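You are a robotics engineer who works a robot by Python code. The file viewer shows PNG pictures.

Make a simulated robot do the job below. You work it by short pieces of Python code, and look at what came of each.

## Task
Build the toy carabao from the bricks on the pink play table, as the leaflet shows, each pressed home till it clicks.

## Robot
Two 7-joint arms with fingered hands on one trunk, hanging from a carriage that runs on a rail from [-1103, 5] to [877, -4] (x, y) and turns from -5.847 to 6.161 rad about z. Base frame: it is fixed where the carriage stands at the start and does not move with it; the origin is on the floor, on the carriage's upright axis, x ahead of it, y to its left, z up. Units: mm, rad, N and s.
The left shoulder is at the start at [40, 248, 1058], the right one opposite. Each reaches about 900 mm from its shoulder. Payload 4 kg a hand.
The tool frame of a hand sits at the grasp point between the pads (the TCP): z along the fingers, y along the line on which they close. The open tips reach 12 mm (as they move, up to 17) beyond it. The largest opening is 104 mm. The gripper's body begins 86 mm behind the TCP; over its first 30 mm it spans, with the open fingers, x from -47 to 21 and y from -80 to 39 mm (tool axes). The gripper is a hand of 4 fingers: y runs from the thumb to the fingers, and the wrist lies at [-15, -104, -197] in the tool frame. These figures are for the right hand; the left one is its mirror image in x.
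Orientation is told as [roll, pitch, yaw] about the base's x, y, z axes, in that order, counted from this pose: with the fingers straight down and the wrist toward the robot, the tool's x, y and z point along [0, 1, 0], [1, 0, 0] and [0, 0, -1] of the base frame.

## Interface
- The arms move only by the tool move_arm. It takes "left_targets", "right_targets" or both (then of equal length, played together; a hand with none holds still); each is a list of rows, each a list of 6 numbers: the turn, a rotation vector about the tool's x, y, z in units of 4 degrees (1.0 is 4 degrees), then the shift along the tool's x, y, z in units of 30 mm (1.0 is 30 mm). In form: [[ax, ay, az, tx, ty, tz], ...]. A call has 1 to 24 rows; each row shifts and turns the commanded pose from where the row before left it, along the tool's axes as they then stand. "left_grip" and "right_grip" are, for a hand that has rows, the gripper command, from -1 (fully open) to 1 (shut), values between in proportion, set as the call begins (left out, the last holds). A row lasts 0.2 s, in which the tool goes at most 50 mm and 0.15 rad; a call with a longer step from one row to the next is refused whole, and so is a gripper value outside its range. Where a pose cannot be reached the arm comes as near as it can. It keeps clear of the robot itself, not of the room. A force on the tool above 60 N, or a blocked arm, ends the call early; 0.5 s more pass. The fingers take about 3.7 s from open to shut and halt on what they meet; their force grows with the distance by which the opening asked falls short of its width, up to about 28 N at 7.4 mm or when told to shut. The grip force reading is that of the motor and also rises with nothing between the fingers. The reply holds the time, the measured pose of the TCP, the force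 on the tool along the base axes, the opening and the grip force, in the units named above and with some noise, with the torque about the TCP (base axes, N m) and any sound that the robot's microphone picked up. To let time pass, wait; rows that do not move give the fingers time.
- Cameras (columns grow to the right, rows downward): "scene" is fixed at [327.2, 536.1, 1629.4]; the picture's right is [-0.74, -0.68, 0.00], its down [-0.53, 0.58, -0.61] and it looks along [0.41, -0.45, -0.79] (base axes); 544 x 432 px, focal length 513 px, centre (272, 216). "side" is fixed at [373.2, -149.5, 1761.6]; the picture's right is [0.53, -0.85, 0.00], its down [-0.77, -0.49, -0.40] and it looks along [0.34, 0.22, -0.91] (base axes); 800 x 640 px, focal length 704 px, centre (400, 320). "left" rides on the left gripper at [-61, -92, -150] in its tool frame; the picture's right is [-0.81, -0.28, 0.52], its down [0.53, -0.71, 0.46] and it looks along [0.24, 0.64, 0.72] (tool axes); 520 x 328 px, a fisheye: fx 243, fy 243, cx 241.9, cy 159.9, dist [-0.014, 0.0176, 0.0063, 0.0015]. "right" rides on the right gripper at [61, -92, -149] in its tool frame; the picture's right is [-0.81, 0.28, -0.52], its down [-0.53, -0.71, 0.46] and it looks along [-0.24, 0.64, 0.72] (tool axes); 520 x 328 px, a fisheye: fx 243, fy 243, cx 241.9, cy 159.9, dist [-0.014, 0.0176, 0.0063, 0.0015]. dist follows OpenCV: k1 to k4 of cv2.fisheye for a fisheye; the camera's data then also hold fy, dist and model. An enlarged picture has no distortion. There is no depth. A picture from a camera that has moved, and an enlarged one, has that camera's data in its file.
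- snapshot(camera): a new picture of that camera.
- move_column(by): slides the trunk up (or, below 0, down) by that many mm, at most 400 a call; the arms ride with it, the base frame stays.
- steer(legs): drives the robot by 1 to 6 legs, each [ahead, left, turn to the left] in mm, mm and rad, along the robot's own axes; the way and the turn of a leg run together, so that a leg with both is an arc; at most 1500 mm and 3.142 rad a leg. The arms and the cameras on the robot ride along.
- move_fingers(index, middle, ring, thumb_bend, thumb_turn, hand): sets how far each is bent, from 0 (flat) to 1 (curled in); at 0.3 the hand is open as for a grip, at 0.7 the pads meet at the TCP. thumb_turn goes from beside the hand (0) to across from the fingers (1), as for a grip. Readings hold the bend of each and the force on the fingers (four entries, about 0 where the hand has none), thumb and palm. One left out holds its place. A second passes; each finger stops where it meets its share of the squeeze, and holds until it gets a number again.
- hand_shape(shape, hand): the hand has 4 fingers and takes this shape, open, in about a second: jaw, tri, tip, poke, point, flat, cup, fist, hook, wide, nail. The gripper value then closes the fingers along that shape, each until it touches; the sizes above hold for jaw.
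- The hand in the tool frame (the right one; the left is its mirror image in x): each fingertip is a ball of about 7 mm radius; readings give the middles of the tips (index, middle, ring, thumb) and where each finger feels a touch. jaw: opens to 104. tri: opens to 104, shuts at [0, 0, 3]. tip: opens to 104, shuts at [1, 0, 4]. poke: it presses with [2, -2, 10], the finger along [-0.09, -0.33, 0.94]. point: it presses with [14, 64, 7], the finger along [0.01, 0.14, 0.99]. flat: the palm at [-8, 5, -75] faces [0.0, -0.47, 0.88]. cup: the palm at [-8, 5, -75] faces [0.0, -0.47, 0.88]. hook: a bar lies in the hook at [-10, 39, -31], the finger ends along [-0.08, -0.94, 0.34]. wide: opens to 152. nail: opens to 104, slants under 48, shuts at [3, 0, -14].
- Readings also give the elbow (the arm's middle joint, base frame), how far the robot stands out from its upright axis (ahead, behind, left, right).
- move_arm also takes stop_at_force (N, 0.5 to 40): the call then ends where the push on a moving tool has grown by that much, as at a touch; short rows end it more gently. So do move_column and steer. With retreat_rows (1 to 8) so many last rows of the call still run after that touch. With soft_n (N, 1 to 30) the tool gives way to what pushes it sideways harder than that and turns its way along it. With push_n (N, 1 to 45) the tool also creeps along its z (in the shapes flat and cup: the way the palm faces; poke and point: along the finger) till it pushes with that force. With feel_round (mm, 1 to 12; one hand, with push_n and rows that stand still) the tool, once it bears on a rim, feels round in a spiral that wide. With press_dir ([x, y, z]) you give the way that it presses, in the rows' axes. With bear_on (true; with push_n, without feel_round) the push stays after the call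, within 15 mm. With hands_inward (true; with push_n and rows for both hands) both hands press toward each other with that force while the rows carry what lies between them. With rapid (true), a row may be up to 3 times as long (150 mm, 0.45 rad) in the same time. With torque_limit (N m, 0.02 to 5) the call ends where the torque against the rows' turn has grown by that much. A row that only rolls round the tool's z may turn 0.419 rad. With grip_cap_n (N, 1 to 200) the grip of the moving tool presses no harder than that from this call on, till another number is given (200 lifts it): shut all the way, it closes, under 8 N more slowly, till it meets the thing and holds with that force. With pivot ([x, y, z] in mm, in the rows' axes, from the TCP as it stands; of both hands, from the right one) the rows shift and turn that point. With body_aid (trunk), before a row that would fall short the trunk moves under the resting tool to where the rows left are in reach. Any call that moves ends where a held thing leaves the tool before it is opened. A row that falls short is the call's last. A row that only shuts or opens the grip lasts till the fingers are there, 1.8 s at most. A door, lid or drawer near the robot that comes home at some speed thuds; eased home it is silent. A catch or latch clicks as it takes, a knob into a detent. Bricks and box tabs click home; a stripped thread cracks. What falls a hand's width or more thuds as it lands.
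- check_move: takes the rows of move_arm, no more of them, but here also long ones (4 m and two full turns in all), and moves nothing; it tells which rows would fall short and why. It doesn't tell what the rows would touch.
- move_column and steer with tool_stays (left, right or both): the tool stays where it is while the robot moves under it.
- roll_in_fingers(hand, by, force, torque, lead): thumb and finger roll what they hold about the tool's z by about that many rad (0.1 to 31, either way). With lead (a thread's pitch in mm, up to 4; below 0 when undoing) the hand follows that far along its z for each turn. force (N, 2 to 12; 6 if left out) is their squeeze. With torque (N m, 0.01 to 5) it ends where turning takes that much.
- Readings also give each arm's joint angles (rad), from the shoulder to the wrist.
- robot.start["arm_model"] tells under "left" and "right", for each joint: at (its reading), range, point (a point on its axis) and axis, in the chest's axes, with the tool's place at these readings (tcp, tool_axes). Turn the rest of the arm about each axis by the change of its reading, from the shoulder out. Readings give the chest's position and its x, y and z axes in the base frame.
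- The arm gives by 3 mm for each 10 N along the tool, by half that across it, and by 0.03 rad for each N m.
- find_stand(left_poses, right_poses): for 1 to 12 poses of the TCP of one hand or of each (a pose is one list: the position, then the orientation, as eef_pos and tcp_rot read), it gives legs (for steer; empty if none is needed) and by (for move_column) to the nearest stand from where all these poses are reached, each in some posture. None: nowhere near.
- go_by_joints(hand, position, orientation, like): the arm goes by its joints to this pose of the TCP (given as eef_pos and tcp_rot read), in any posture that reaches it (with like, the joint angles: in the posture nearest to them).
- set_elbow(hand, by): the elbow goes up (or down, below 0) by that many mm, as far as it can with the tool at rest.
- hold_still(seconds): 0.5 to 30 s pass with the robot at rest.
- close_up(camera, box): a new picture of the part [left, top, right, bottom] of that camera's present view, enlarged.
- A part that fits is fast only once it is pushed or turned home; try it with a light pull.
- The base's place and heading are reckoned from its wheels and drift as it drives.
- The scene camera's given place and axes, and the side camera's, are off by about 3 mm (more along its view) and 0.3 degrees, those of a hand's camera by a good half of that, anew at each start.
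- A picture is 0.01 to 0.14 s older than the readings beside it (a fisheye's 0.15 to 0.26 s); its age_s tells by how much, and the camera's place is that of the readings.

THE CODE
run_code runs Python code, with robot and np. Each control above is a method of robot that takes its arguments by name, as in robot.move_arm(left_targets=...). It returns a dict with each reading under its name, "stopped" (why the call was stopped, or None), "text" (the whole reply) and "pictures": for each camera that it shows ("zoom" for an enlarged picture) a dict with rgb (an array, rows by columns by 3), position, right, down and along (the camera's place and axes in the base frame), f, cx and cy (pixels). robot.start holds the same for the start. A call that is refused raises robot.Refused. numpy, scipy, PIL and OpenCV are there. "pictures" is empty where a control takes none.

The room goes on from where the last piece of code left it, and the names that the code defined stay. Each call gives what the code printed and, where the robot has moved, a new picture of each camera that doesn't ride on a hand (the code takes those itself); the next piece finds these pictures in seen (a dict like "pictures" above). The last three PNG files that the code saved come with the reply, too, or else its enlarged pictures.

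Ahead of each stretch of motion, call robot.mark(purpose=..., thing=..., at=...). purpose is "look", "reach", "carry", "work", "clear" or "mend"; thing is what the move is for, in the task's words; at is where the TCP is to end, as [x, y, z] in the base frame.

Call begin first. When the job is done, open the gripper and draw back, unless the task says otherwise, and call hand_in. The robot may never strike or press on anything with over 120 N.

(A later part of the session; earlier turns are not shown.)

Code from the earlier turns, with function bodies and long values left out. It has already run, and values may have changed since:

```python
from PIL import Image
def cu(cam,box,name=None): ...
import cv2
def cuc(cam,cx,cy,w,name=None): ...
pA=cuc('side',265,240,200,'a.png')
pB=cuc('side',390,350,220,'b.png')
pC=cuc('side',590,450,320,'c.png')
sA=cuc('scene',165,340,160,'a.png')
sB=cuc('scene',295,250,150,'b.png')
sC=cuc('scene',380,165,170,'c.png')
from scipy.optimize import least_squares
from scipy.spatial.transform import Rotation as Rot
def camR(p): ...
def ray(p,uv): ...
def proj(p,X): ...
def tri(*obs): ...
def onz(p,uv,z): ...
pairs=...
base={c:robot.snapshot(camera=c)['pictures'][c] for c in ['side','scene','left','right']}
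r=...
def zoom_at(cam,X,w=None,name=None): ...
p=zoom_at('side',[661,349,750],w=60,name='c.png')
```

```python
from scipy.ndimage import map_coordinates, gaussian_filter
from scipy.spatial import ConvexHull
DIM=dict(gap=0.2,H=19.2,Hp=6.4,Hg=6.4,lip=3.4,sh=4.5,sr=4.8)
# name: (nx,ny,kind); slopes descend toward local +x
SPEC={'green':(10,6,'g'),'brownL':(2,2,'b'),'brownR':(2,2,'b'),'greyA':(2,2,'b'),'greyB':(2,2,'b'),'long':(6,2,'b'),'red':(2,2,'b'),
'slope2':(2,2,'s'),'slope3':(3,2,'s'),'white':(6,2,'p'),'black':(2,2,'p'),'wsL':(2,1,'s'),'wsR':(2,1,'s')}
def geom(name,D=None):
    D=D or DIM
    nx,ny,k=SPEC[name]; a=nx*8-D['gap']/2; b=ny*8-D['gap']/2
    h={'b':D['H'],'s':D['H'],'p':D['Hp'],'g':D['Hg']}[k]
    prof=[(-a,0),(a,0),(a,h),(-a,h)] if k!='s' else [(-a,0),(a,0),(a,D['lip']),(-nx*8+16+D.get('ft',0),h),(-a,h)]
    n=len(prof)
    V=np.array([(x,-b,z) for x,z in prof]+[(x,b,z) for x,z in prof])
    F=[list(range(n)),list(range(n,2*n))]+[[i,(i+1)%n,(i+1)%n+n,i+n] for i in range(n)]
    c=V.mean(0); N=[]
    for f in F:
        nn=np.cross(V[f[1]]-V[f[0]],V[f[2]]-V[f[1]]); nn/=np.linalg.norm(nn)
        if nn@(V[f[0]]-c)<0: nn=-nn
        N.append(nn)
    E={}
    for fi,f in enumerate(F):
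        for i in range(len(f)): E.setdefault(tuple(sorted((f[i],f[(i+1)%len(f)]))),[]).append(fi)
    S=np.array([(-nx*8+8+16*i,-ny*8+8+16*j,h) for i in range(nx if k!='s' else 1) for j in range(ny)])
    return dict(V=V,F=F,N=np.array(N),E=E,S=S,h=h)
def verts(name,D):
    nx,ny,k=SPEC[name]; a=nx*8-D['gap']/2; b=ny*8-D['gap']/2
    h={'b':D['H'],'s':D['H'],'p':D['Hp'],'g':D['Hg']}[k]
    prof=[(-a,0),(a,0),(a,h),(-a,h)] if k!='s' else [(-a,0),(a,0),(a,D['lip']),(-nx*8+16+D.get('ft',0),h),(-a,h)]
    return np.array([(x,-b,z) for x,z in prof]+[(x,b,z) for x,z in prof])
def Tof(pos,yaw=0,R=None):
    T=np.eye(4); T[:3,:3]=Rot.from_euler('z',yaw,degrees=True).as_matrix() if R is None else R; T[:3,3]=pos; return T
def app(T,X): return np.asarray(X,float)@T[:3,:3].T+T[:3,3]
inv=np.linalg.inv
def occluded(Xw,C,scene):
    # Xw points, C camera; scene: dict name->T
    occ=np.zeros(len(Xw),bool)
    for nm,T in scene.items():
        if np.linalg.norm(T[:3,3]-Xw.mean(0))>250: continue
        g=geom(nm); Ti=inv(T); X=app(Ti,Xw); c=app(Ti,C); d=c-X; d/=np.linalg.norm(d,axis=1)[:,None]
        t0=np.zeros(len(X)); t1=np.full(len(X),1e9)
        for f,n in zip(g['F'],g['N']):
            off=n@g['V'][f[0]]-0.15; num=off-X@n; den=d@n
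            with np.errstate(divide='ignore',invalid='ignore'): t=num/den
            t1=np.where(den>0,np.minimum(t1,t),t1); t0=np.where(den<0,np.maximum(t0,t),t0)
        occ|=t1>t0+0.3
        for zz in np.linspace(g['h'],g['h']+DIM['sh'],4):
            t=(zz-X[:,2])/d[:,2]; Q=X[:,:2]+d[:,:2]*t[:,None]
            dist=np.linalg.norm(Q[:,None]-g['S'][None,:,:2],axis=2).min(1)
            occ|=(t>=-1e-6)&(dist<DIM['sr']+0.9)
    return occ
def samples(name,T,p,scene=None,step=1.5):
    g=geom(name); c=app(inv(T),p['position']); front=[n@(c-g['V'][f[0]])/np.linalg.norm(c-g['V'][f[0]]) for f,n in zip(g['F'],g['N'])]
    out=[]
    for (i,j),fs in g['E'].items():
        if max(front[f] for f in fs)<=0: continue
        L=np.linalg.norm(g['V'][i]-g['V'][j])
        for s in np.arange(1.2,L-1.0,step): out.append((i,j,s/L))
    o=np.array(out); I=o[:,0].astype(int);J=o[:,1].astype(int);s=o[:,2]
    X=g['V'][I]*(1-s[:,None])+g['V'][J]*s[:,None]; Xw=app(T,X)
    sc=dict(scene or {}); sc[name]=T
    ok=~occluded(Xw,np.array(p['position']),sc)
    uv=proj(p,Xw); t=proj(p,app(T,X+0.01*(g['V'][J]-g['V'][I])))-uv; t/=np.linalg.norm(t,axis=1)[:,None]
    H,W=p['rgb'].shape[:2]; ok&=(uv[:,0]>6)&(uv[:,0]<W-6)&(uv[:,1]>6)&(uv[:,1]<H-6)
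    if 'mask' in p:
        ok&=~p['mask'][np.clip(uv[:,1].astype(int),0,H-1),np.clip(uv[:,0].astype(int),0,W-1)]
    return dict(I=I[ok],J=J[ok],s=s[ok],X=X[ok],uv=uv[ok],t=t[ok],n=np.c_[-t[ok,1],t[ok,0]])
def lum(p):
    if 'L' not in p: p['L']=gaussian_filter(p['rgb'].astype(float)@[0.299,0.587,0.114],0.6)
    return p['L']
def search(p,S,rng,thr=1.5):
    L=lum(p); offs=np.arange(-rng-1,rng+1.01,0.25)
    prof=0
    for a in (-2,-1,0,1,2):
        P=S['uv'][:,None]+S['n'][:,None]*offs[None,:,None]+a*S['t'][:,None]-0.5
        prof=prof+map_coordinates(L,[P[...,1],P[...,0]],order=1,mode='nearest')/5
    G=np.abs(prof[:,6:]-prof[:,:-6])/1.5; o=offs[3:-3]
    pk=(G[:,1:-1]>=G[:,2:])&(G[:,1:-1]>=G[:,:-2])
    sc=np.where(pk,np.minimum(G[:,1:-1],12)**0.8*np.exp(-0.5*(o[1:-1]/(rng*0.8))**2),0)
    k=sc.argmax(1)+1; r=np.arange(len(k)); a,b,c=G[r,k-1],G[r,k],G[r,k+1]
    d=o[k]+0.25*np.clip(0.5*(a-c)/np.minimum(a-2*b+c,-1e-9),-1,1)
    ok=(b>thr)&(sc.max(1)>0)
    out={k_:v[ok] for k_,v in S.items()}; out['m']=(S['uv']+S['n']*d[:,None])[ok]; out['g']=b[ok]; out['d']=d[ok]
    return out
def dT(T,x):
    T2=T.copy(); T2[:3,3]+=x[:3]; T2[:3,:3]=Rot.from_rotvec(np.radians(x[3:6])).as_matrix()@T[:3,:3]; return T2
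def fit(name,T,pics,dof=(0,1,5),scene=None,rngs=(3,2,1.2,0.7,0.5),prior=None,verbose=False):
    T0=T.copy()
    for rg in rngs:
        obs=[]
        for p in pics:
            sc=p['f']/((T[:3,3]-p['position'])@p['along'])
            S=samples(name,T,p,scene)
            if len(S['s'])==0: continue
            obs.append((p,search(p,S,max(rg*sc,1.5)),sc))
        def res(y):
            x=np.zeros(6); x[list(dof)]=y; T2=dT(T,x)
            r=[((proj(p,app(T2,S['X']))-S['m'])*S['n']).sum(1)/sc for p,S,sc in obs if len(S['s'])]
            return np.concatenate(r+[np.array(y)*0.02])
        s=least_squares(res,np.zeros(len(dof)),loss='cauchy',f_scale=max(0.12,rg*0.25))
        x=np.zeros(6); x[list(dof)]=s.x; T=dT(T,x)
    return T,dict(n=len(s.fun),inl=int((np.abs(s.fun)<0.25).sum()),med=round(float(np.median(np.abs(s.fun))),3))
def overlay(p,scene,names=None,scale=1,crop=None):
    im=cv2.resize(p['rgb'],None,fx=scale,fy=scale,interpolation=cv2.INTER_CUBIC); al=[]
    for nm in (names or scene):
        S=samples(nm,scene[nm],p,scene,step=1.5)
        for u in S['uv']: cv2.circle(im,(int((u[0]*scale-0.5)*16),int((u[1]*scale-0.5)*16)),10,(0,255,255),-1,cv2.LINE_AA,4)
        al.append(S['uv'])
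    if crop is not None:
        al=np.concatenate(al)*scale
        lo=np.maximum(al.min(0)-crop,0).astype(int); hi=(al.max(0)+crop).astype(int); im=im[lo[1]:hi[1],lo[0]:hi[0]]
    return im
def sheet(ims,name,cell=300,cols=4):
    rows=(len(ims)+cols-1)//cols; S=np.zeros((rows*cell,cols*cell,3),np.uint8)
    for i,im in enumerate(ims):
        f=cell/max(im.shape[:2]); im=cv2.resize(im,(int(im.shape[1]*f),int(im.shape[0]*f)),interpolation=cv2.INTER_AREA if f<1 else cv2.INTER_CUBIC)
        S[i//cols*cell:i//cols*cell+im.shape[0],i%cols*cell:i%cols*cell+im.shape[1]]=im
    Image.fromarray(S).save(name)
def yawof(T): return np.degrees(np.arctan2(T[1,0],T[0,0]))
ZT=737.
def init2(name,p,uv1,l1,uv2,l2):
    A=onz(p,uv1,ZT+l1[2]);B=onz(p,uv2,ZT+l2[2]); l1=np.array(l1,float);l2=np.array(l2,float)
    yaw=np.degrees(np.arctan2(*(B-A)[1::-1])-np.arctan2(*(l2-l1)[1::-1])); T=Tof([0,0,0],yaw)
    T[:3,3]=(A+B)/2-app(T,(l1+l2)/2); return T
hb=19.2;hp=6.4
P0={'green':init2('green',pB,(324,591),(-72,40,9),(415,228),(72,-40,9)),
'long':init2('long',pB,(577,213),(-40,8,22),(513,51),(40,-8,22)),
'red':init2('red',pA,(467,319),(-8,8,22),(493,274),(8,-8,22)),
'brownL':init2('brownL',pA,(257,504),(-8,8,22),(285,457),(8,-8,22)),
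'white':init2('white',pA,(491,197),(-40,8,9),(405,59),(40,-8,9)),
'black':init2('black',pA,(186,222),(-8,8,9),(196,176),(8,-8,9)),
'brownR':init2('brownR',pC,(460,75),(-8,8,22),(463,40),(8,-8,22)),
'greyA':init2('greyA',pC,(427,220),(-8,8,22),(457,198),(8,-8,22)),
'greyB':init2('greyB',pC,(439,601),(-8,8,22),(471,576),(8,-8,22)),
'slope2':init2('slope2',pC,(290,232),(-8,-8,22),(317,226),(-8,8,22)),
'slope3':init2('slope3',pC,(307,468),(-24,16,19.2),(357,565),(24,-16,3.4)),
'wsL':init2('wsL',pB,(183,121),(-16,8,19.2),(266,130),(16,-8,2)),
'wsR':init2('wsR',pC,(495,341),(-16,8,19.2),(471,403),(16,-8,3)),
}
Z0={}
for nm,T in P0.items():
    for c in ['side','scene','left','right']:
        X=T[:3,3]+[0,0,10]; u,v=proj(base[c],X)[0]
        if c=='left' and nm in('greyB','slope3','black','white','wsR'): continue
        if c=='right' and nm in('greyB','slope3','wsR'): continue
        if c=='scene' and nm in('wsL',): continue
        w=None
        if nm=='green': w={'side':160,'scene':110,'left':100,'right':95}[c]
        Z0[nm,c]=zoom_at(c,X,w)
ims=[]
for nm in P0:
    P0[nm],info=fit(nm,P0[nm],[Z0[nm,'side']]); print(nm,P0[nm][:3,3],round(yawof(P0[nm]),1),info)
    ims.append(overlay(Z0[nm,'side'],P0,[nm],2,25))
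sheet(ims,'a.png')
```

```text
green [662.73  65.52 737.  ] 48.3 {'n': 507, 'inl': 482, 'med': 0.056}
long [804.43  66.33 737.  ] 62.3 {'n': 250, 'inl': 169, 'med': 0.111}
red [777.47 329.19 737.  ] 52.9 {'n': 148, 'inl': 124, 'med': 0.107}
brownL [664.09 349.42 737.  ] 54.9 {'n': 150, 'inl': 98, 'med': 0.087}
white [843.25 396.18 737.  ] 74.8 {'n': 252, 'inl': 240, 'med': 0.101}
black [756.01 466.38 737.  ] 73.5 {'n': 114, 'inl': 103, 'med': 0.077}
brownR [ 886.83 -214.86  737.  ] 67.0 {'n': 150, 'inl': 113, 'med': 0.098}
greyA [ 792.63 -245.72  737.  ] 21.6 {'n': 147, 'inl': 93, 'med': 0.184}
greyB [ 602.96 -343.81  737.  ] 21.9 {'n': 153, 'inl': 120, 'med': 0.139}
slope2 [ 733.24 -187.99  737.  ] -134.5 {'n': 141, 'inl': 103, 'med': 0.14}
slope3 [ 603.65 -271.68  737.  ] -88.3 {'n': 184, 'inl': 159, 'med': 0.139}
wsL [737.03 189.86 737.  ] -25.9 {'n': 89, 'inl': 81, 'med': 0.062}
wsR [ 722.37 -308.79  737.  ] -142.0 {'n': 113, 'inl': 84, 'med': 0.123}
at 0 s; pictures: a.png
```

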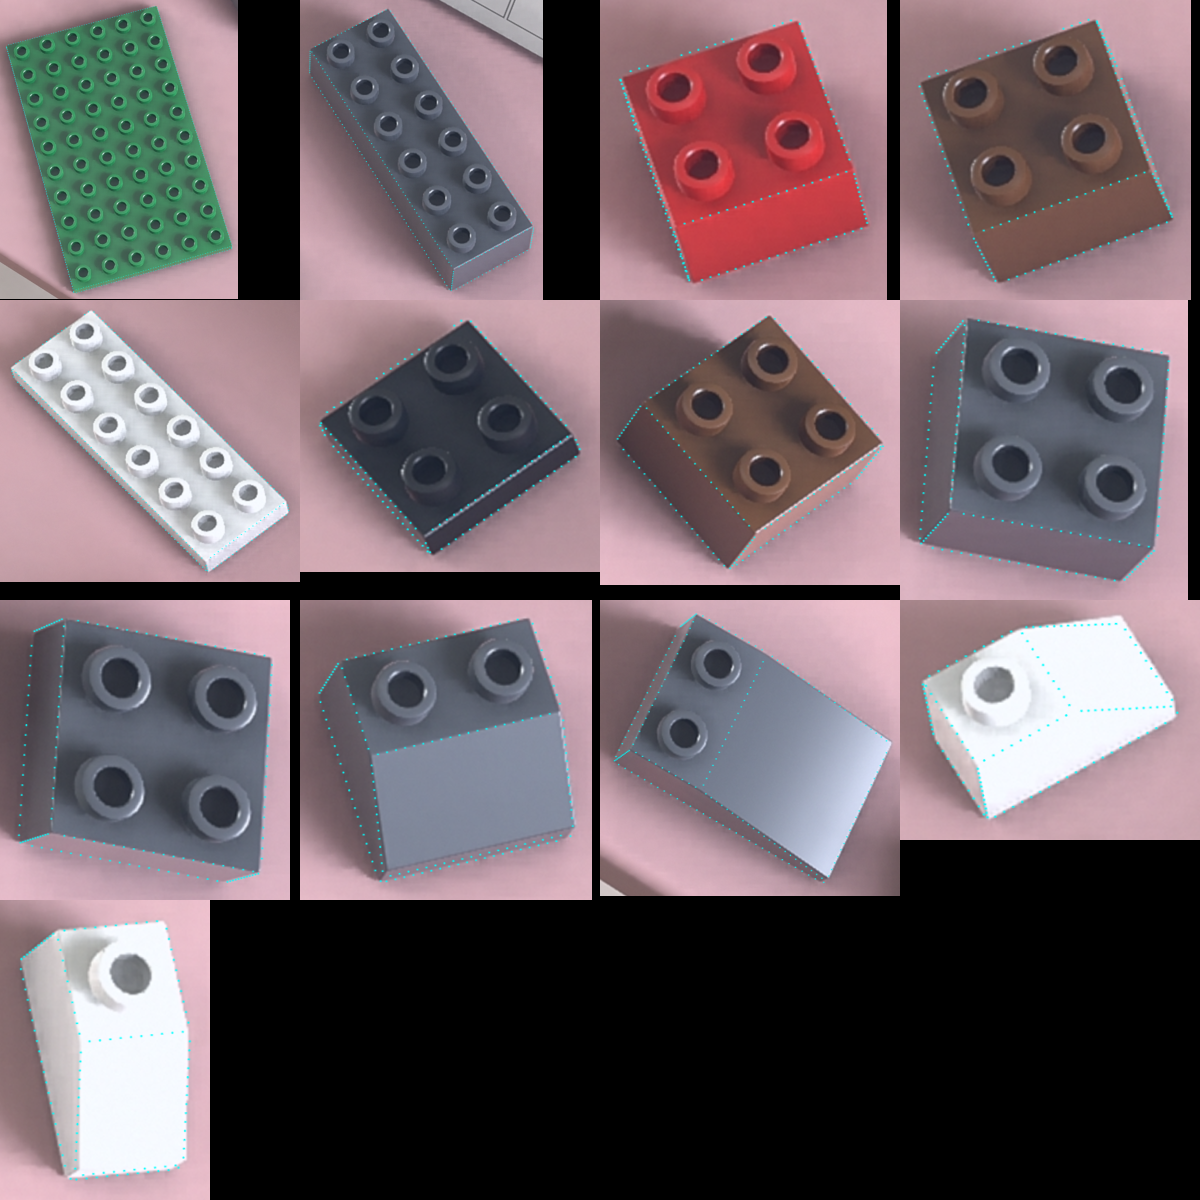

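```python
def coarse(name,T,p,R=14,scene=None,cap=10):
    S=samples(name,T,p,scene); L=gaussian_filter(lum(p),0.8); gy,gx=np.gradient(L)
    sc=p['f']/((T[:3,3]-p['position'])@p['along']); r=int(R*sc); st=max(1,int(sc/4))
    du,dv=np.meshgrid(np.arange(-r,r+1,st),np.arange(-r,r+1,st)); du=du.ravel();dv=dv.ravel()
    H,W=L.shape
    U=np.clip((S['uv'][None,:,0]+du[:,None]).astype(int),0,W-1);V=np.clip((S['uv'][None,:,1]+dv[:,None]).astype(int),0,H-1)
    gn=np.abs(gx[V,U]*S['n'][:,0]+gy[V,U]*S['n'][:,1]); gt=np.abs(gx[V,U]*S['t'][:,0]+gy[V,U]*S['t'][:,1])
    s=np.clip(gn-gt,0,cap).mean(1); k=s.argmax()
    c=app(T,[0,0,geom(name)['h']/2]); X=onz(p,proj(p,c)[0]+[du[k],dv[k]],c[2]); T2=T.copy(); T2[:3,3]+=X-c
    return T2
PF={}
for c in ['side','scene','left','right']:
    ims=[]
    for nm in P0:
        if (nm,c) not in Z0: continue
        p=Z0[nm,c]
        try:
            T=coarse(nm,P0[nm],p); T,info=fit(nm,T,[p],rngs=(1.5,1,0.6))
        except Exception as e: print(nm,c,e); continue
        PF[nm,c]=T
        print(c,nm,(T-P0[nm])[:2,3],round(yawof(T)-yawof(P0[nm]),1),info)
        ims.append(overlay(p,{nm:T},[nm],3,25))
    if c!='side': sheet(ims,c+'.png',cell=220)
```

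```text
side green [ 0. -0.] 0.0 {'n': 507, 'inl': 474, 'med': 0.057}
side long [-0.02  0.02] -0.0 {'n': 251, 'inl': 175, 'med': 0.126}
side red [ 0.01 -0.02] -0.0 {'n': 151, 'inl': 123, 'med': 0.114}
side brownL [ 0.01 -0.01] 0.1 {'n': 152, 'inl': 98, 'med': 0.104}
side white [-0.01 -0.02] -0.0 {'n': 253, 'inl': 242, 'med': 0.104}
side black [-0.02 -0.01] 0.0 {'n': 120, 'inl': 102, 'med': 0.088}
side brownR [-0.    0.02] -0.0 {'n': 150, 'inl': 124, 'med': 0.116}
side greyA [ 0.05 -0.01] -0.0 {'n': 150, 'inl': 88, 'med': 0.202}
side greyB [ 0.01 -0.02] -0.0 {'n': 154, 'inl': 118, 'med': 0.133}
side slope2 [-0.02 -0.  ] 0.0 {'n': 151, 'inl': 103, 'med': 0.155}
side slope3 [ 0.01 -0.  ] 0.0 {'n': 185, 'inl': 158, 'med': 0.138}
side wsL [ 0.01 -0.  ] -0.0 {'n': 96, 'inl': 81, 'med': 0.063}
side wsR [-0.   -0.01] 0.0 {'n': 115, 'inl': 83, 'med': 0.129}
scene green [-8.7   1.15] -0.2 {'n': 377, 'inl': 238, 'med': 0.191}
scene long [-9.25  0.09] -0.4 {'n': 249, 'inl': 184, 'med': 0.08}
scene red [-7.25 -0.51] -0.1 {'n': 149, 'inl': 114, 'med': 0.117}
scene brownL [-7.05  0.59] -0.3 {'n': 157, 'inl': 106, 'med': 0.197}
scene white [-6.93 -0.4 ] -0.4 {'n': 219, 'inl': 197, 'med': 0.083}
scene black [-6.48  0.25] 0.0 {'n': 124, 'inl': 87, 'med': 0.178}
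scene brownR [-11.93   0.52] -0.7 {'n': 140, 'inl': 93, 'med': 0.142}
scene greyA [-11.61   0.99] -0.9 {'n': 144, 'inl': 125, 'med': 0.127}
scene greyB [-11.42   2.13] -0.4 {'n': 145, 'inl': 104, 'med': 0.138}
scene slope2 [-11.08   1.  ] -0.7 {'n': 141, 'inl': 113, 'med': 0.109}
scene slope3 [-11.29   1.94] -0.1 {'n': 171, 'inl': 126, 'med': 0.127}
scene wsR [-11.96   1.68] -1.5 {'n': 106, 'inl': 76, 'med': 0.111}
left green [-2.64  4.81] -0.0 {'n': 305, 'inl': 182, 'med': 0.14}
left long [-3.45  4.63] -0.1 {'n': 201, 'inl': 106, 'med': 0.221}
left red [-3.    3.85] 1.2 {'n': 144, 'inl': 74, 'med': 0.235}
left brownL [-2.83  4.3 ] -0.3 {'n': 152, 'inl': 88, 'med': 0.207}
left brownR [-4.66  5.54] -0.2 {'n': 128, 'inl': 65, 'med': 0.213}
left greyA [-4.68  5.86] 0.8 {'n': 144, 'inl': 57, 'med': 0.407}
left slope2 [-4.56  5.42] -0.9 {'n': 153, 'inl': 69, 'med': 0.333}
left wsL [-3.33  4.23] -0.2 {'n': 88, 'inl': 80, 'med': 0.092}
right green [-4.31  3.42] 0.0 {'n': 483, 'inl': 313, 'med': 0.074}
right long [-4.46  3.61] 0.2 {'n': 245, 'inl': 175, 'med': 0.158}
right red [-4.36  3.95] 0.3 {'n': 141, 'inl': 81, 'med': 0.167}
right brownL [-4.2   4.41] 0.0 {'n': 136, 'inl': 84, 'med': 0.18}
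right white [-4.7   3.73] 0.1 {'n': 219, 'inl': 131, 'med': 0.168}
right black [-4.92  4.34] 0.7 {'n': 117, 'inl': 49, 'med': 0.412}
right brownR [-4.53  3.36] -0.3 {'n': 134, 'inl': 80, 'med': 0.128}
right greyA [-4.41  2.76] -0.4 {'n': 138, 'inl': 88, 'med': 0.137}
right slope2 [-4.21  2.83] -0.2 {'n': 127, 'inl': 104, 'med': 0.096}
right wsL [-4.37  3.56] -0.6 {'n': 76, 'inl': 64, 'med': 0.039}
at 0 s; pictures: scene.png, left.png, right.png
```

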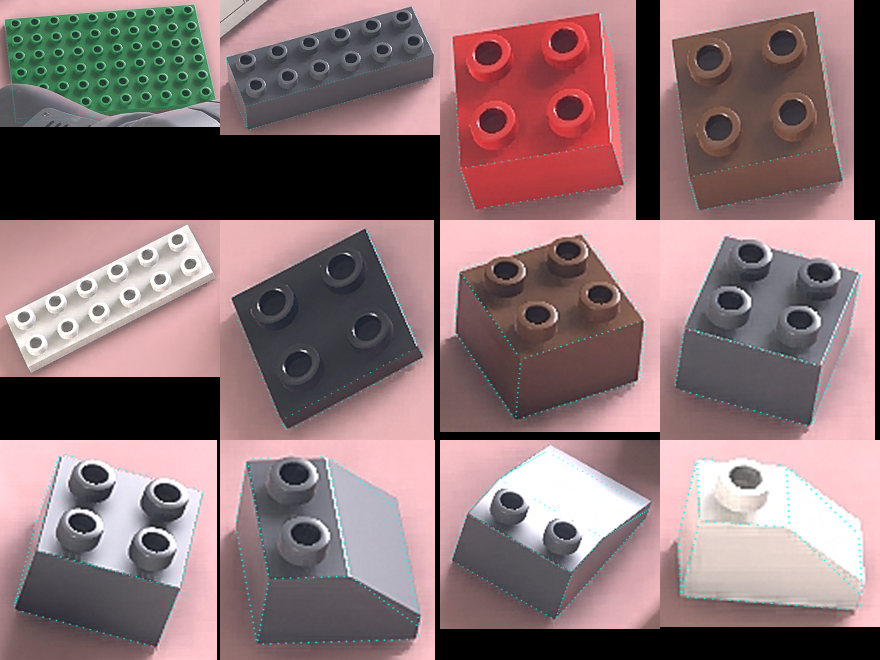

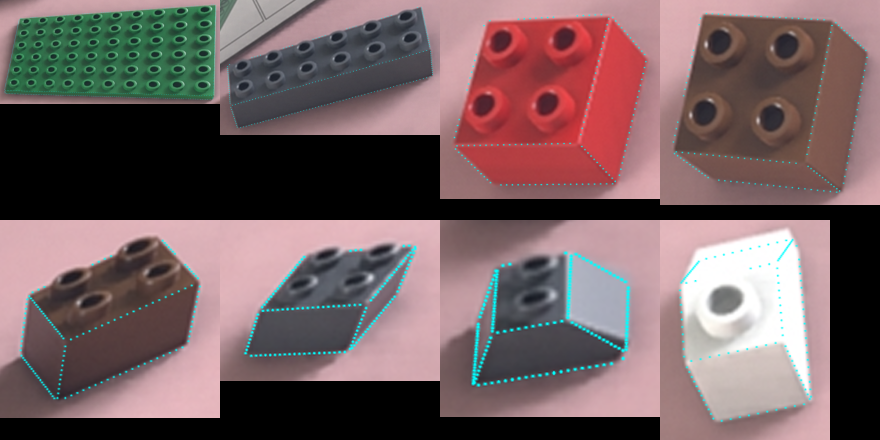

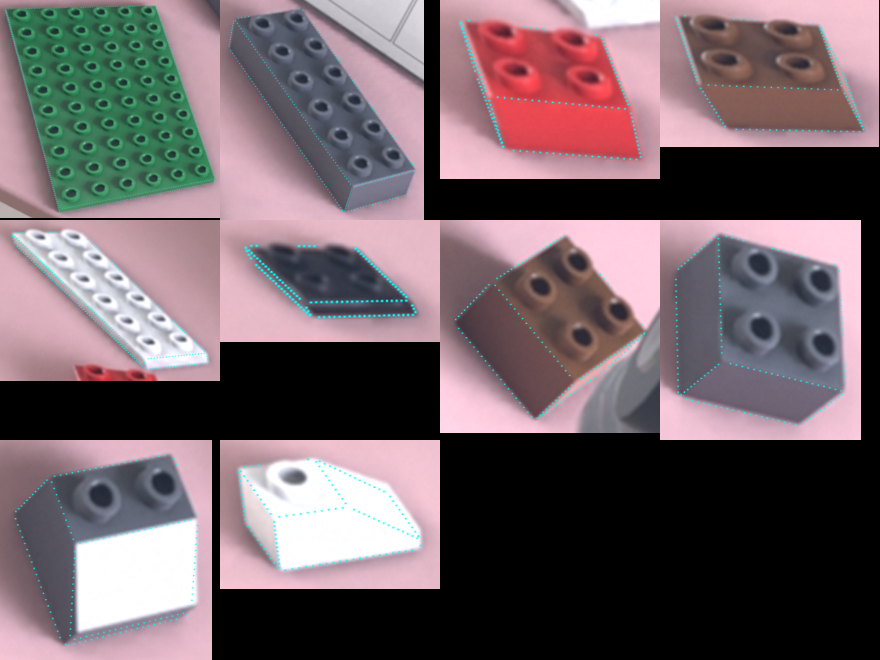

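```python
CAL={c:np.zeros(6) for c in ['side','scene','left','right']}
def corr(p,x=None):
    x=CAL[p['cam']] if x is None else x
    raw=p.get('raw') or {k:p[k] for k in('position','right','down','along')}
    R=camR(raw); q=dict(p); q['raw']=raw; q['position']=raw['position']+R.T@x[:3]
    R2=(R.T@Rot.from_rotvec(np.radians(x[3:])).as_matrix()).T
    q['right'],q['down'],q['along']=R2; return q
OBS={}
for (nm,c),T in PF.items():
    p=Z0[nm,c]; sc=p['f']/((T[:3,3]-p['position'])@p['along'])
    OBS[nm,c]=(search(p,samples(nm,T,p),max(0.8*sc,1.5)),sc)
names=list(P0); cams=list(CAL); dk=['gap','H','Hp','Hg','lip']
def unpack(y):
    cal={c:y[6*i:6*i+6] for i,c in enumerate(cams)}; zt=y[24]; D=dict(DIM); D.update({k:y[25+i] for i,k in enumerate(dk)})
    P={nm:Tof([y[30+3*i],y[31+3*i],zt],y[32+3*i]) for i,nm in enumerate(names)}
    return cal,zt,D,P
sig={'side':[3,3,6,.3,.3,.3],'scene':[3,3,6,.3,.3,.3],'left':[1.9,1.9,3,.19,.19,.19],'right':[1.9,1.9,3,.19,.19,.19]}
def resid(y):
    cal,zt,D,P=unpack(y); r=[]
    for (nm,c),(S,sc) in OBS.items():
        V=verts(nm,D); X=V[S['I']]*(1-S['s'][:,None])+V[S['J']]*S['s'][:,None]
        e=((proj(corr(Z0[nm,c],cal[c]),app(P[nm],X))-S['m'])*S['n']).sum(1)/0.5
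        r.append(np.sign(e)*np.sqrt(np.log1p(e**2))*0.3)
    return np.concatenate(r+[cal[c]/sig[c] for c in cams])
y0=np.r_[np.zeros(24),737,[DIM[k] for k in dk],np.concatenate([[*P0[n][:2,3],yawof(P0[n])] for n in names])]
for it in range(2):
    s=least_squares(resid,y0,method='lm'); y0=s.x
    cal,zt,D,P=unpack(s.x); DIM.update(D)
    for (nm,c) in OBS:
        p=corr(Z0[nm,c],cal[c]); sc=OBS[nm,c][1]; OBS[nm,c]=(search(p,samples(nm,P[nm],p),max(0.6*sc,1.5)),sc)
sd=np.sqrt(np.diag(inv(s.jac.T@s.jac)))
print(cal,zt,D,sd[:33])
for n in names: print(n,P[n][:3,3],round(yawof(P[n]),2))
print(np.median(np.abs(s.fun))/0.3*0.5)
```

```text
{'side': array([-1.69,  0.23,  0.14, -0.04, -0.14,  0.09]), 'scene': array([-1.68,  0.04,  0.4 ,  0.13, -0.21, -0.24]), 'left': array([ 0.52, -1.03, -2.16,  0.01,  0.01, -0.03]), 'right': array([-0.57,  0.27,  1.07,  0.1 ,  0.09,  0.09])} 738.5060374878452 {'gap': np.float64(0.5720418998894752), 'H': np.float64(19.11378208966432), 'Hp': np.float64(6.312668213707274), 'Hg': np.float64(6.370348215731011), 'lip': np.float64(7.07012221504169), 'sh': 4.5, 'sr': 4.8} [1.39 1.48 1.74 0.06 0.06 0.1  1.5  1.36 1.72 0.03 0.07 0.09 1.27 1.21 1.73 0.07 0.07 0.08 1.23 1.24 1.75 0.07 0.06 0.08 1.62 0.03 0.06 0.11 0.13
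 0.15 1.44 1.28 0.11]
green [659.14  68.34 738.51] 48.3
long [800.37  69.14 738.51] 62.26
red [773.74 331.27 738.51] 53.47
brownL [660.64 351.8  738.51] 55.17
white [839.45 398.39 738.51] 74.76
black [752.42 468.62 738.51] 73.5
brownR [ 882.05 -211.47  738.51] 66.77
greyA [ 788.25 -242.37  738.51] 21.16
greyB [ 599.08 -340.12  738.51] 21.84
slope2 [ 729.1  -184.64  738.51] -134.57
slope3 [ 599.63 -267.93  738.51] -88.32
wsL [733.13 192.35 738.51] -26.25
wsR [ 718.11 -304.97  738.51] -143.27
0.24030778540442066
at 0 s; pictures: none, as the robot has not moved
```

```python
CAL.update({c:cal[c].copy() for c in cal}); ZT=zt; PW={n:P[n].copy() for n in names}
DIM.update(H=19.2,Hp=6.4,Hg=6.4,gap=0.5)
ims=[overlay(corr(Z0[k]),PW,[k[0]],3,25) for k in [('slope2','scene'),('slope2','left'),('slope2','right'),('slope3','scene'),('slope3','side'),('wsL','right'),('wsR','scene'),('wsL','side')]]
sheet(ims,'a.png')
# rectify the leaflet
pl=cu('side',[330,30,670,350])
cor=np.array([(171,27),(716,291),(525,624),(81,373)],float)
nc=(cor-[pl['cx'],pl['cy']])/pl['f']
Wd,Hd=2000,1400
out=np.zeros((Hd,Wd,3),np.uint8)
for cx_ in (390,500,610):
    for cy_ in (90,170,250,310):
        p=cuc('side',cx_,cy_,133)
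        Hm=cv2.getPerspectiveTransform((nc*p['f']+[p['cx'],p['cy']]).astype('f'),np.array([(0,0),(Wd,0),(Wd,Hd),(0,Hd)],'f'))
        w=cv2.warpPerspective(p['rgb'],Hm,(Wd,Hd)); m=cv2.erode(cv2.warpPerspective(np.ones((640,800),np.uint8),Hm,(Wd,Hd)),np.ones((5,5)))>0
        out[m]=w[m]
Image.fromarray(out[180:790]).save('b.png');Image.fromarray(out[770:]).save('c.png')
```

```text
at 0 s; pictures: a.png, b.png, c.png
```

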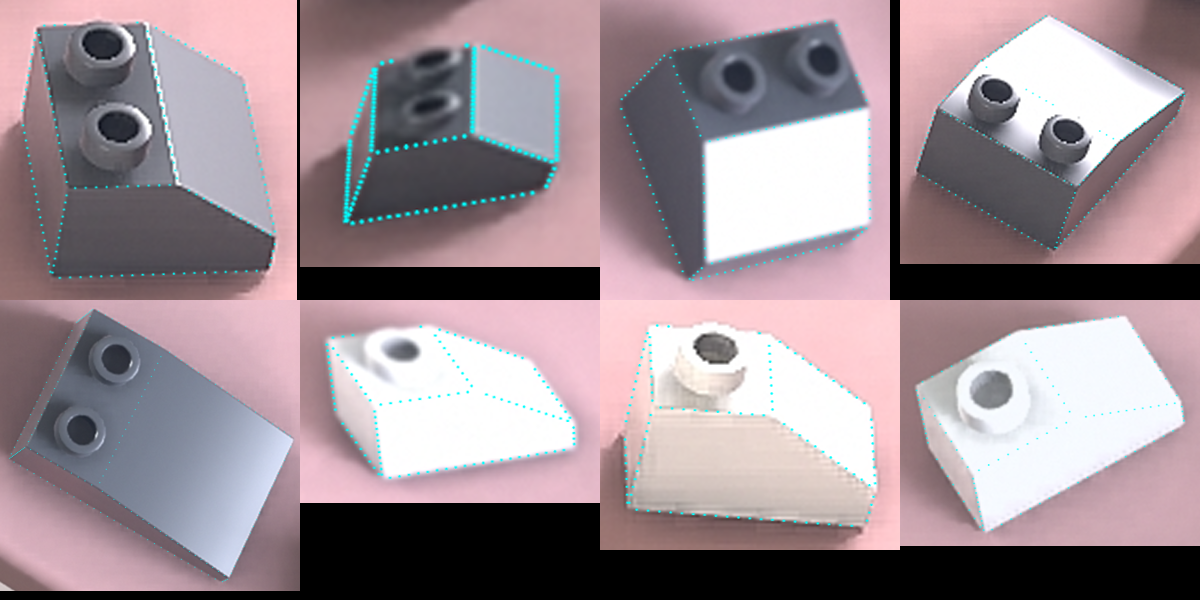

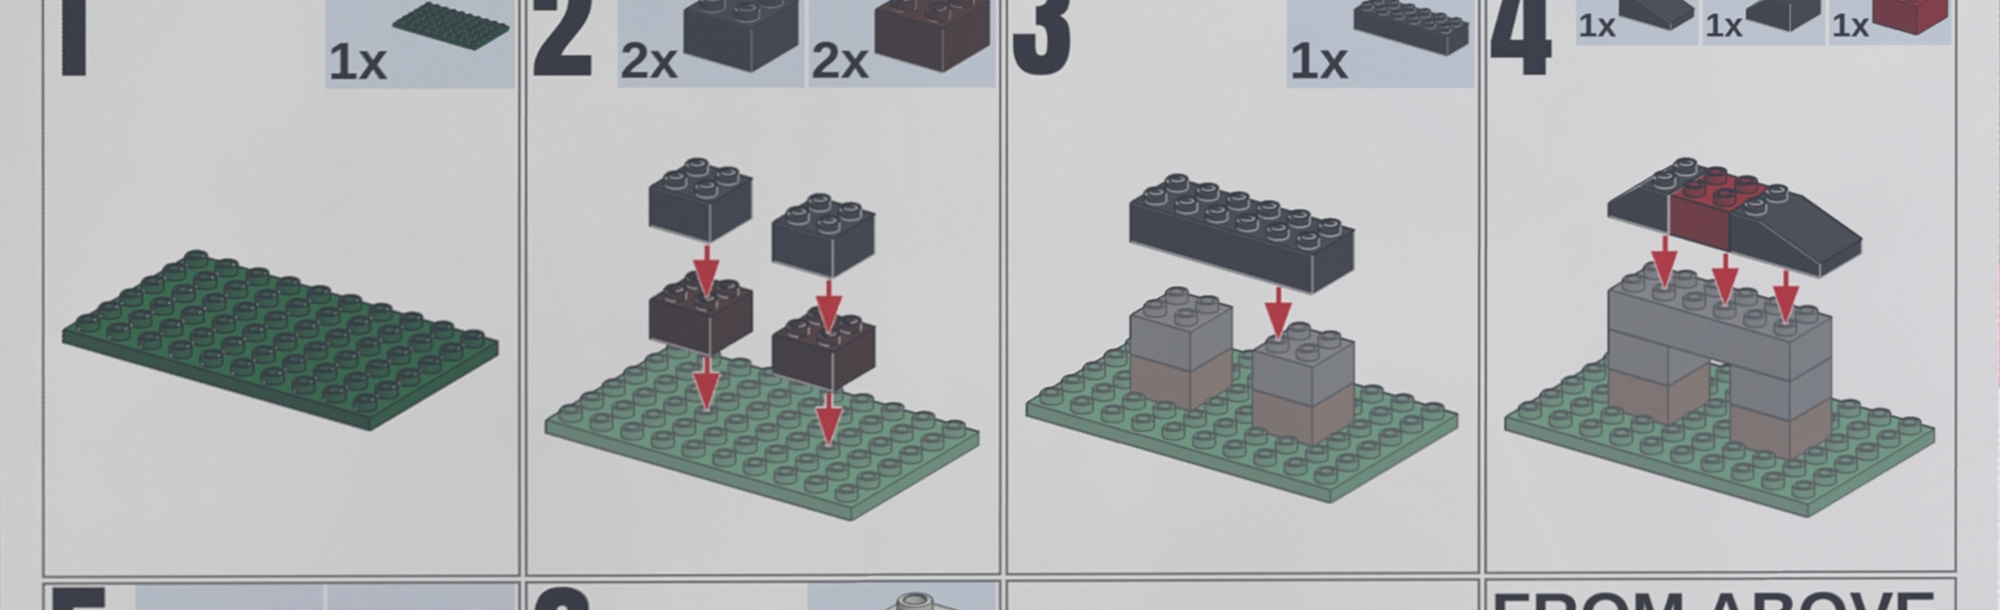

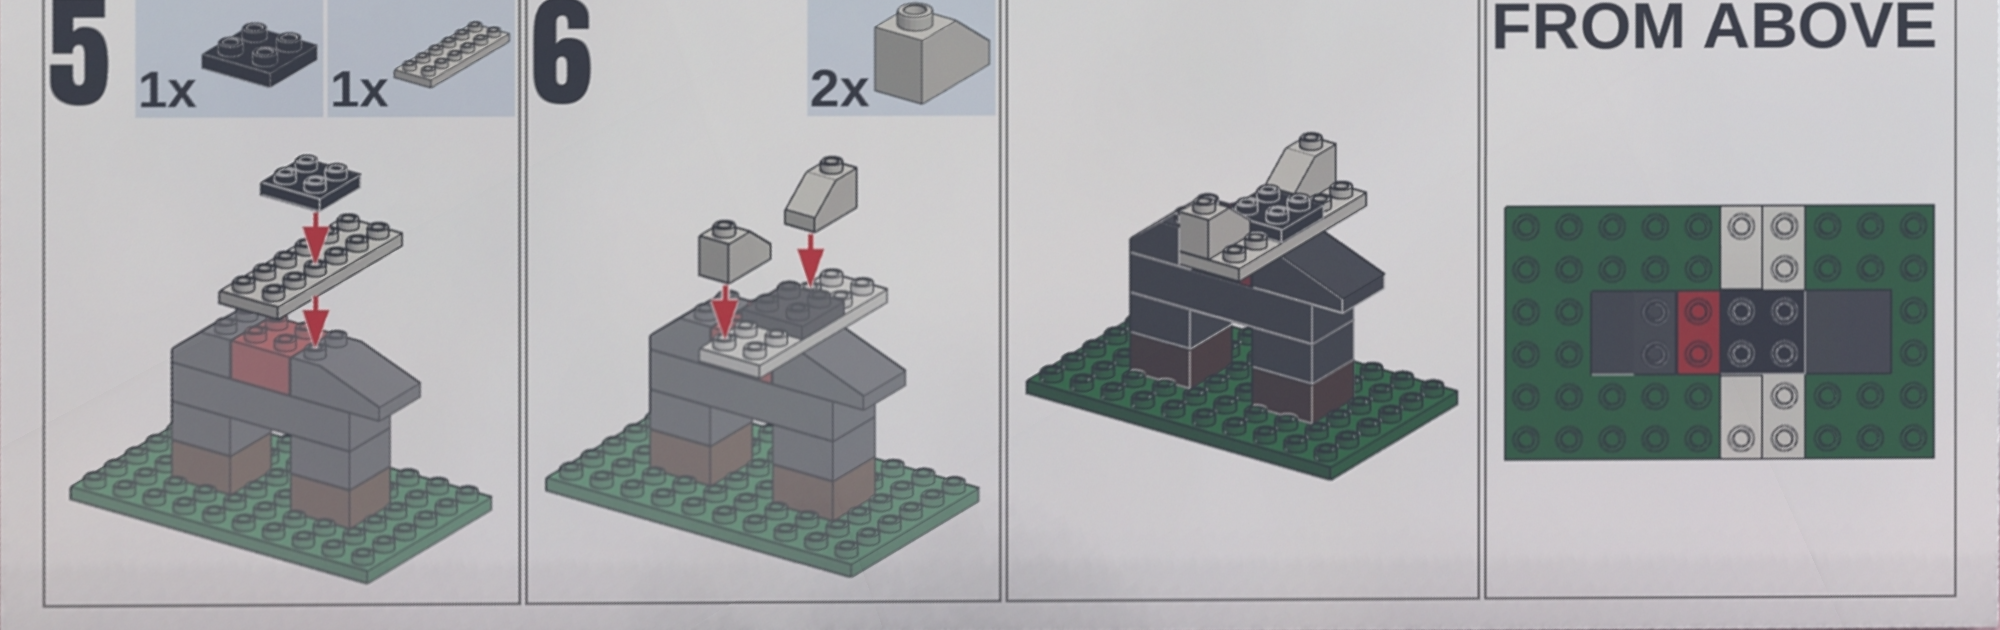

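```python
for c in base: base[c]['cam']=c
bs,bc=corr(base['side']),corr(base['scene'])
for a,b in [((341,217),(166,270)),((562,340),(303,163)),((386,44),(86,141)),((657,175),(256,40))]: print(tri((bs,a),(bc,b)))
print('edge',onz(bs,(262,50),ZT),onz(bs,(300,398),ZT),onz(bs,(600,590),ZT),onz(bc,(361,33),ZT))
R0=np.array([[0,1,0],[1,0,0],[0,0,-1.]]).T
def Rrpy(rpy): return Rot.from_euler('xyz',rpy).as_matrix()@R0
def TT(pos,yaw,pitch=0,roll=0): return Tof(pos,R=Rrpy(np.radians([roll,pitch,yaw])))
def pose6(T): return [float(v) for v in np.r_[T[:3,3],Rot.from_matrix(T[:3,:3]@R0.T).as_euler('xyz')]]
G=PW['green']; gy=yawof(G)
def at(n,yaw,dz=16): return pose6(TT(PW[n][:3,3]+[0,0,dz],yaw))
def on(l,yaw): return pose6(TT(app(G,l)+[0,0,16],yaw))
Lp=[at('brownL',-35),at('red',-36.5),at('long',-28),at('white',-15),at('black',-16),at('wsL',64),on([32,0,6],-42),on([0,0,140],-42),on([16,0,90],48)]
Rp=[at('brownR',-23),at('greyA',21),at('greyB',22),at('slope2',-45),at('slope3',2),at('wsR',-53),on([-32,0,6],48),on([-32,0,64],-42),on([40,0,64],138),on([8,-32,140],48)]
r=robot.find_stand(left_poses=Lp,right_poses=Rp); print(r['text'])
```

```text
(array([858.9 , 279.31, 743.58]), np.float64(0.6227909793211323))
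(array([ 856.37, -139.18,  737.83]), np.float64(1.9705740658616995))
(array([1009.24,  278.8 , 1001.84]), np.float64(1.1664422275196276))
(array([1003.19, -140.75, 1003.51]), np.float64(0.49111972336114745))
edge [1089.47  618.91  738.51] [562.25 153.97 738.51] [ 557.51 -349.01  738.51] [1079.27 -670.74  738.51]
legs: [[230.2, -1.1, 0.0]]
by: 100.0
at 0 s; pictures: scene, side
```

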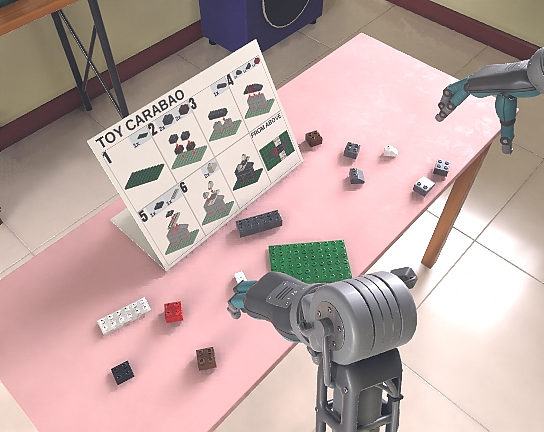

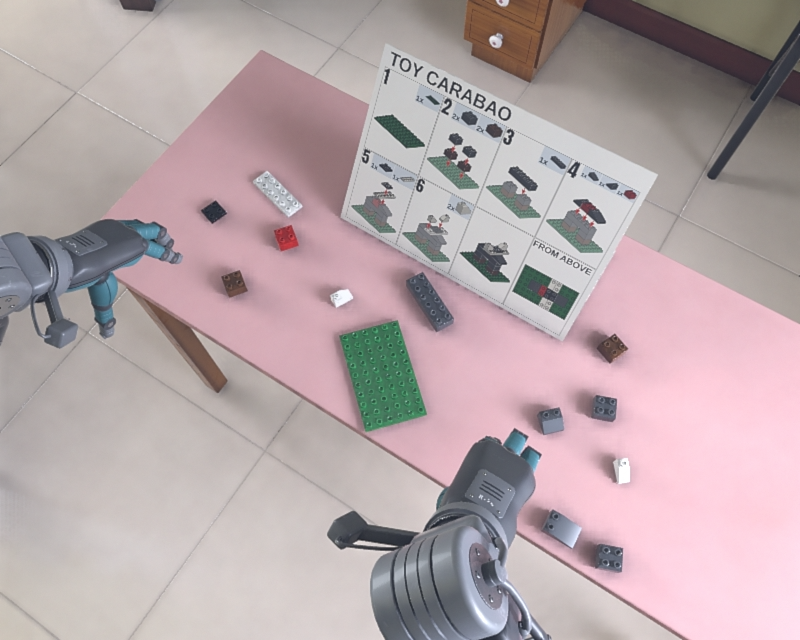

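```python
AM={h:{k:np.array(v) for k,v in robot.start['arm_model'][h].items()} for h in('left','right')}
def rodr(a,t):
    K=np.array([[0,-a[2],a[1]],[a[2],0,-a[0]],[-a[1],a[0],0]]); return np.eye(3)+np.sin(t)*K+(1-np.cos(t))*K@K
def fk(h,q):
    m=AM[h]; R=np.eye(3); t=np.zeros(3); pts=[];ax=[]
    for i in range(7):
        a=m['axis'][i]/np.linalg.norm(m['axis'][i]); pts.append(R@m['point'][i]+t); ax.append(R@a)
        Ri=rodr(a,q[i]-m['at'][i]); t=t+R@(m['point'][i]-Ri@m['point'][i]); R=R@Ri
    return Tof(R@m['tcp']+t,R=R@m['tool_axes'].T),np.array(pts),np.array(ax)
def ik(h,T,q,n=60):
    m=AM[h]; q=np.array(q,float); lo,hi=m['range'].T; mid=(lo+hi)/2
    for it in range(n):
        F,pts,ax=fk(h,q); e=np.r_[(T[:3,3]-F[:3,3])/300,Rot.from_matrix(T[:3,:3]@F[:3,:3].T).as_rotvec()]
        J=np.r_[np.cross(ax,F[:3,3]-pts).T/300,ax.T]; Jp=J.T@inv(J@J.T+1e-3*np.eye(6))
        u=(q-mid)/((hi-lo)/2); dq=Jp@e+(np.eye(7)-Jp@J)@(-0.4*u**5)*(it<n-5)
        q=np.clip(q+dq*min(1,0.3/np.abs(dq).max()),lo,hi)
    return q,np.linalg.norm(e),np.minimum(q-lo,hi-q).min()
def T6(p): return Tof(p[:3],R=Rrpy(p[3:]))
for dx,dz in [(200,100),(230,100),(230,200),(260,100),(260,200),(260,300)]:
    C=inv(Tof([dx,0,1058+dz])); print(dx,dz)
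    for h,L in(('left',Lp),('right',Rp)):
        o=[ik(h,C@T6(p),AM[h]['at']) for p in L]
        print('  ',h,' '.join('%.2f/%.1f'%(m_,q[3]) if e<0.01 else 'XX' for q,e,m_ in o))
```

```text
200 100
   left 0.59/1.9 0.97/1.5 0.85/1.5 1.03/1.3 1.00/1.5 0.24/1.7 0.56/2.0 0.34/2.2 0.09/1.9
   right 0.79/1.3 0.86/1.7 0.33/2.2 0.32/1.8 0.21/2.3 0.39/1.9 0.61/1.9 0.24/1.7 0.43/1.0 0.63/1.9
230 100
   left 0.50/2.0 0.85/1.7 0.86/1.6 1.03/1.4 0.89/1.6 0.23/1.8 0.46/2.1 0.25/2.3 0.10/2.0
   right 0.74/1.4 0.74/1.8 0.26/2.3 0.28/1.9 0.13/2.4 0.36/2.0 0.53/2.0 0.23/1.8 0.50/1.2 0.54/2.0
230 200
   left 0.73/1.8 1.08/1.4 0.79/1.4 1.05/1.2 1.12/1.4 0.38/1.5 0.68/1.8 0.36/2.2 0.25/1.9
   right 0.83/1.2 0.97/1.5 0.50/2.0 0.42/1.7 0.38/2.1 0.49/1.7 0.75/1.8 0.03/1.6 0.41/1.0 0.64/1.9
260 100
   left 0.42/2.1 0.74/1.8 0.75/1.8 0.95/1.6 0.80/1.7 0.22/1.9 0.37/2.1 0.15/2.4 0.10/2.1
   right 0.69/1.5 0.63/1.9 0.19/2.3 0.23/2.0 0.06/2.5 0.33/2.1 0.45/2.1 0.22/1.9 0.55/1.3 0.44/2.1
260 200
   left 0.65/1.9 0.96/1.5 0.83/1.5 1.10/1.3 1.02/1.5 0.38/1.7 0.60/1.9 0.27/2.2 0.25/1.9
   right 0.87/1.3 0.86/1.7 0.44/2.1 0.39/1.8 0.32/2.2 0.47/1.8 0.67/1.8 XX 0.48/1.1 0.55/2.0
260 300
   left 0.94/1.6 1.01/1.2 0.71/1.2 0.91/0.9 1.06/1.1 0.48/1.3 0.90/1.6 0.47/2.0 0.37/1.7
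   right 0.71/0.9 1.11/1.3 0.75/1.8 0.66/1.4 0.65/1.9 0.70/1.5 0.77/1.5 0.27/1.4 0.32/0.8 0.74/1.8
at 0 s; pictures: none, as the robot has not moved
```

```python
LOG=[]
def show(r,h=None):
    global LAST
    LAST=r; LOG.append({k:v for k,v in r.items() if k!='pictures'})
    skip=('joint angles','elbow','chest','stands out','trunk','robot x','_shape','_bend')
    other={'left':'right_','right':'left_'}.get(h,'~')
    print(' | '.join(l.replace(h+'_' if h else '~','') for l in r['text'].split('\n') if not l.startswith(other) and not any(s in l.split(':')[0] for s in skip)))
    return r
robot.mark(purpose='reach',thing='the bricks on the pink play table',at=[738,312,1012])
r=robot.move_column(by=170,tool_stays='both'); show(r)
r=robot.steer(legs=[[220,-1,0]]); print(r['text']); LAST=r
```

```text
clock: 3.0 | left_eef_pos: [517.9, 311.8, 1011.0] | left_tcp_rot: [-0.001, 0.0, 0.0] | left_ft_force: [-0.2, 0.2, 0.3] | left_wrist_torque: [-0.02, -0.01, 0.0] | left_finger_gap: 103.5 | left_finger_force: 0.1 | left_finger forces: [0.0, 0.0, 0.0, 0.1, 0.1, 0.1] | left_fingertips: [[-6.0, 58.5, 2.8], [10.8, 58.5, 3.9], [27.3, 59.5, 0.2], [-1.3, -59.1, 2.0]] | right_eef_pos: [510.8, -140.6, 1054.9] | right_tcp_rot: [0.0, 0.002, 0.001] | right_ft_force: [0.3, 0.6, 0.0] | right_wrist_torque: [0.04, 0.01, 0.0] | right_finger_gap: 103.6 | right_finger_force: 0.0 | right_finger forces: [0.0, 0.0, 0.1, 0.0, 0.0, 0.1] | right_fingertips: [[6.7, 57.8, 2.6], [-10.6, 59.0, 4.4], [-27.1, 58.8, -0.1], [-0.5, -58.7, 1.7]]
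clock: 5.0
left_eef_pos: [740.2, 308.7, 1012.9]
left_tcp_rot: [0.0, 0.001, -0.004]
left_ft_force: [0.5, -0.5, -0.1]
left_wrist_torque: [0.04, -0.01, 0.02]
left_finger_gap: 103.5
left_finger_force: 0.0
left_shape: jaw
left_bend: [0.3, 0.3, 0.3, 0.3, 0.97]
left_finger forces: [0.1, 0.0, 0.0, 0.0, 0.0, 0.0]
left_fingertips: [[-6.0, 58.5, 2.8], [10.8, 58.5, 3.9], [27.3, 59.5, 0.2], [-1.3, -59.1, 2.0]]
left_joint angles: [0.368, 0.757, -0.138, 2.131, 0.667, -1.635, 0.468]
left_elbow: [375.3, 466.0, 1015.6]
right_eef_pos: [733.1, -144.5, 1054.8]
right_tcp_rot: [0.0, 0.002, -0.001]
right_ft_force: [0.3, -0.5, -0.1]
right_wrist_torque: [-0.02, -0.02, 0.02]
right_finger_gap: 103.6
right_finger_force: 0.0
right_shape: jaw
right_bend: [0.3, 0.3, 0.3, 0.3, 0.97]
right_finger forces: [0.1, 0.1, 0.0, 0.1, 0.0, 0.1]
right_fingertips: [[6.7, 57.8, 2.6], [-10.6, 59.0, 4.4], [-27.1, 58.8, -0.1], [-0.5, -58.7, 1.7]]
right_joint angles: [1.014, 0.731, -0.894, 2.142, 0.747, -1.728, 1.033]
right_elbow: [487.7, -446.5, 1108.1]
trunk travel left (down, up): [-350.0, 413.0]
robot x, y, heading: [221.6, -0.8, -0.004]
stands out: [595.0, 94.0, 550.0, 526.0]
chest position: [221.8, -0.9, 1227.2]
chest axes: [[1.0, -0.003, 0.0005], [0.003, 1.0, 0.0001], [-0.0005, 0.0, 1.0]]
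at 5 s; pictures: scene, side
```

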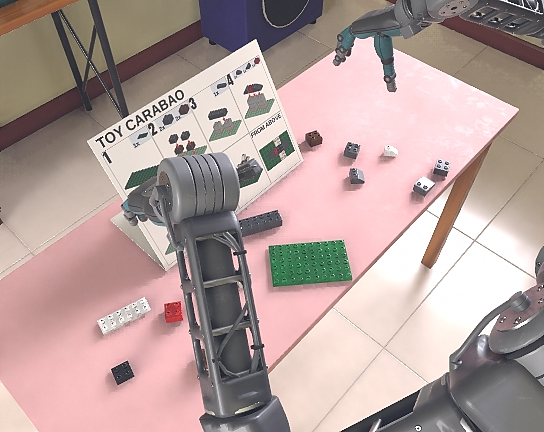

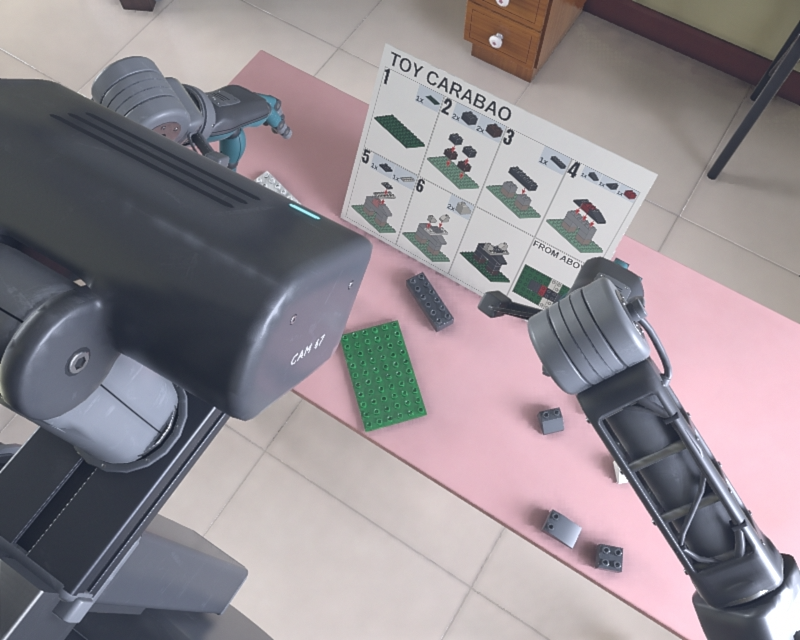

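```python
robot.mark(purpose='reach',thing='brown 2x2 brick',at=[661,352,755])
robot.hand_shape(shape='tri',hand='left'); r=show(robot.hand_shape(shape='tri',hand='right'))
print(r['left_bend'])
def snap(c,name=None,sc=2,scene=None):
    p=robot.snapshot(camera=c)['pictures'][c]; p['cam']=c; p=corr(p)
    if name: Image.fromarray(overlay(p,scene,scale=sc) if scene else cv2.resize(p['rgb'],None,fx=sc,fy=sc,interpolation=cv2.INTER_CUBIC)).save(name)
    return p
snap('left','a.png');snap('right','b.png')
```

```text
clock: 6.8 | left_eef_pos: [740.2, 308.7, 1012.7] | left_tcp_rot: [0.0, 0.001, -0.004] | left_ft_force: [-0.3, 0.6, -0.5] | left_wrist_torque: [0.01, 0.0, 0.04] | left_finger_gap: 102.2 | left_finger_force: 0.1 | left_finger forces: [0.1, 0.0, 0.0, 0.0, 0.0, 0.0] | left_fingertips: [[-8.6, 58.0, 3.3], [9.5, 59.2, 3.6], [25.2, -6.9, -54.6], [-0.6, -59.6, 2.1]] | right_eef_pos: [733.1, -144.7, 1054.6] | right_tcp_rot: [0.0, 0.0, -0.003] | right_ft_force: [0.1, 0.3, -0.3] | right_wrist_torque: [0.01, -0.03, 0.01] | right_finger_gap: 102.4 | right_finger_force: 0.0 | right_finger forces: [0.1, 0.0, 0.0, 0.0, 0.1, 0.0] | right_fingertips: [[7.8, 57.6, 3.1], [-9.6, 58.5, 4.7], [-24.7, -7.3, -49.9], [-0.5, -58.7, 1.7]]
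[0.31, 0.3, 0.95, 0.3, 0.97]
at 7 s; pictures: scene, side, a.png, b.png
```

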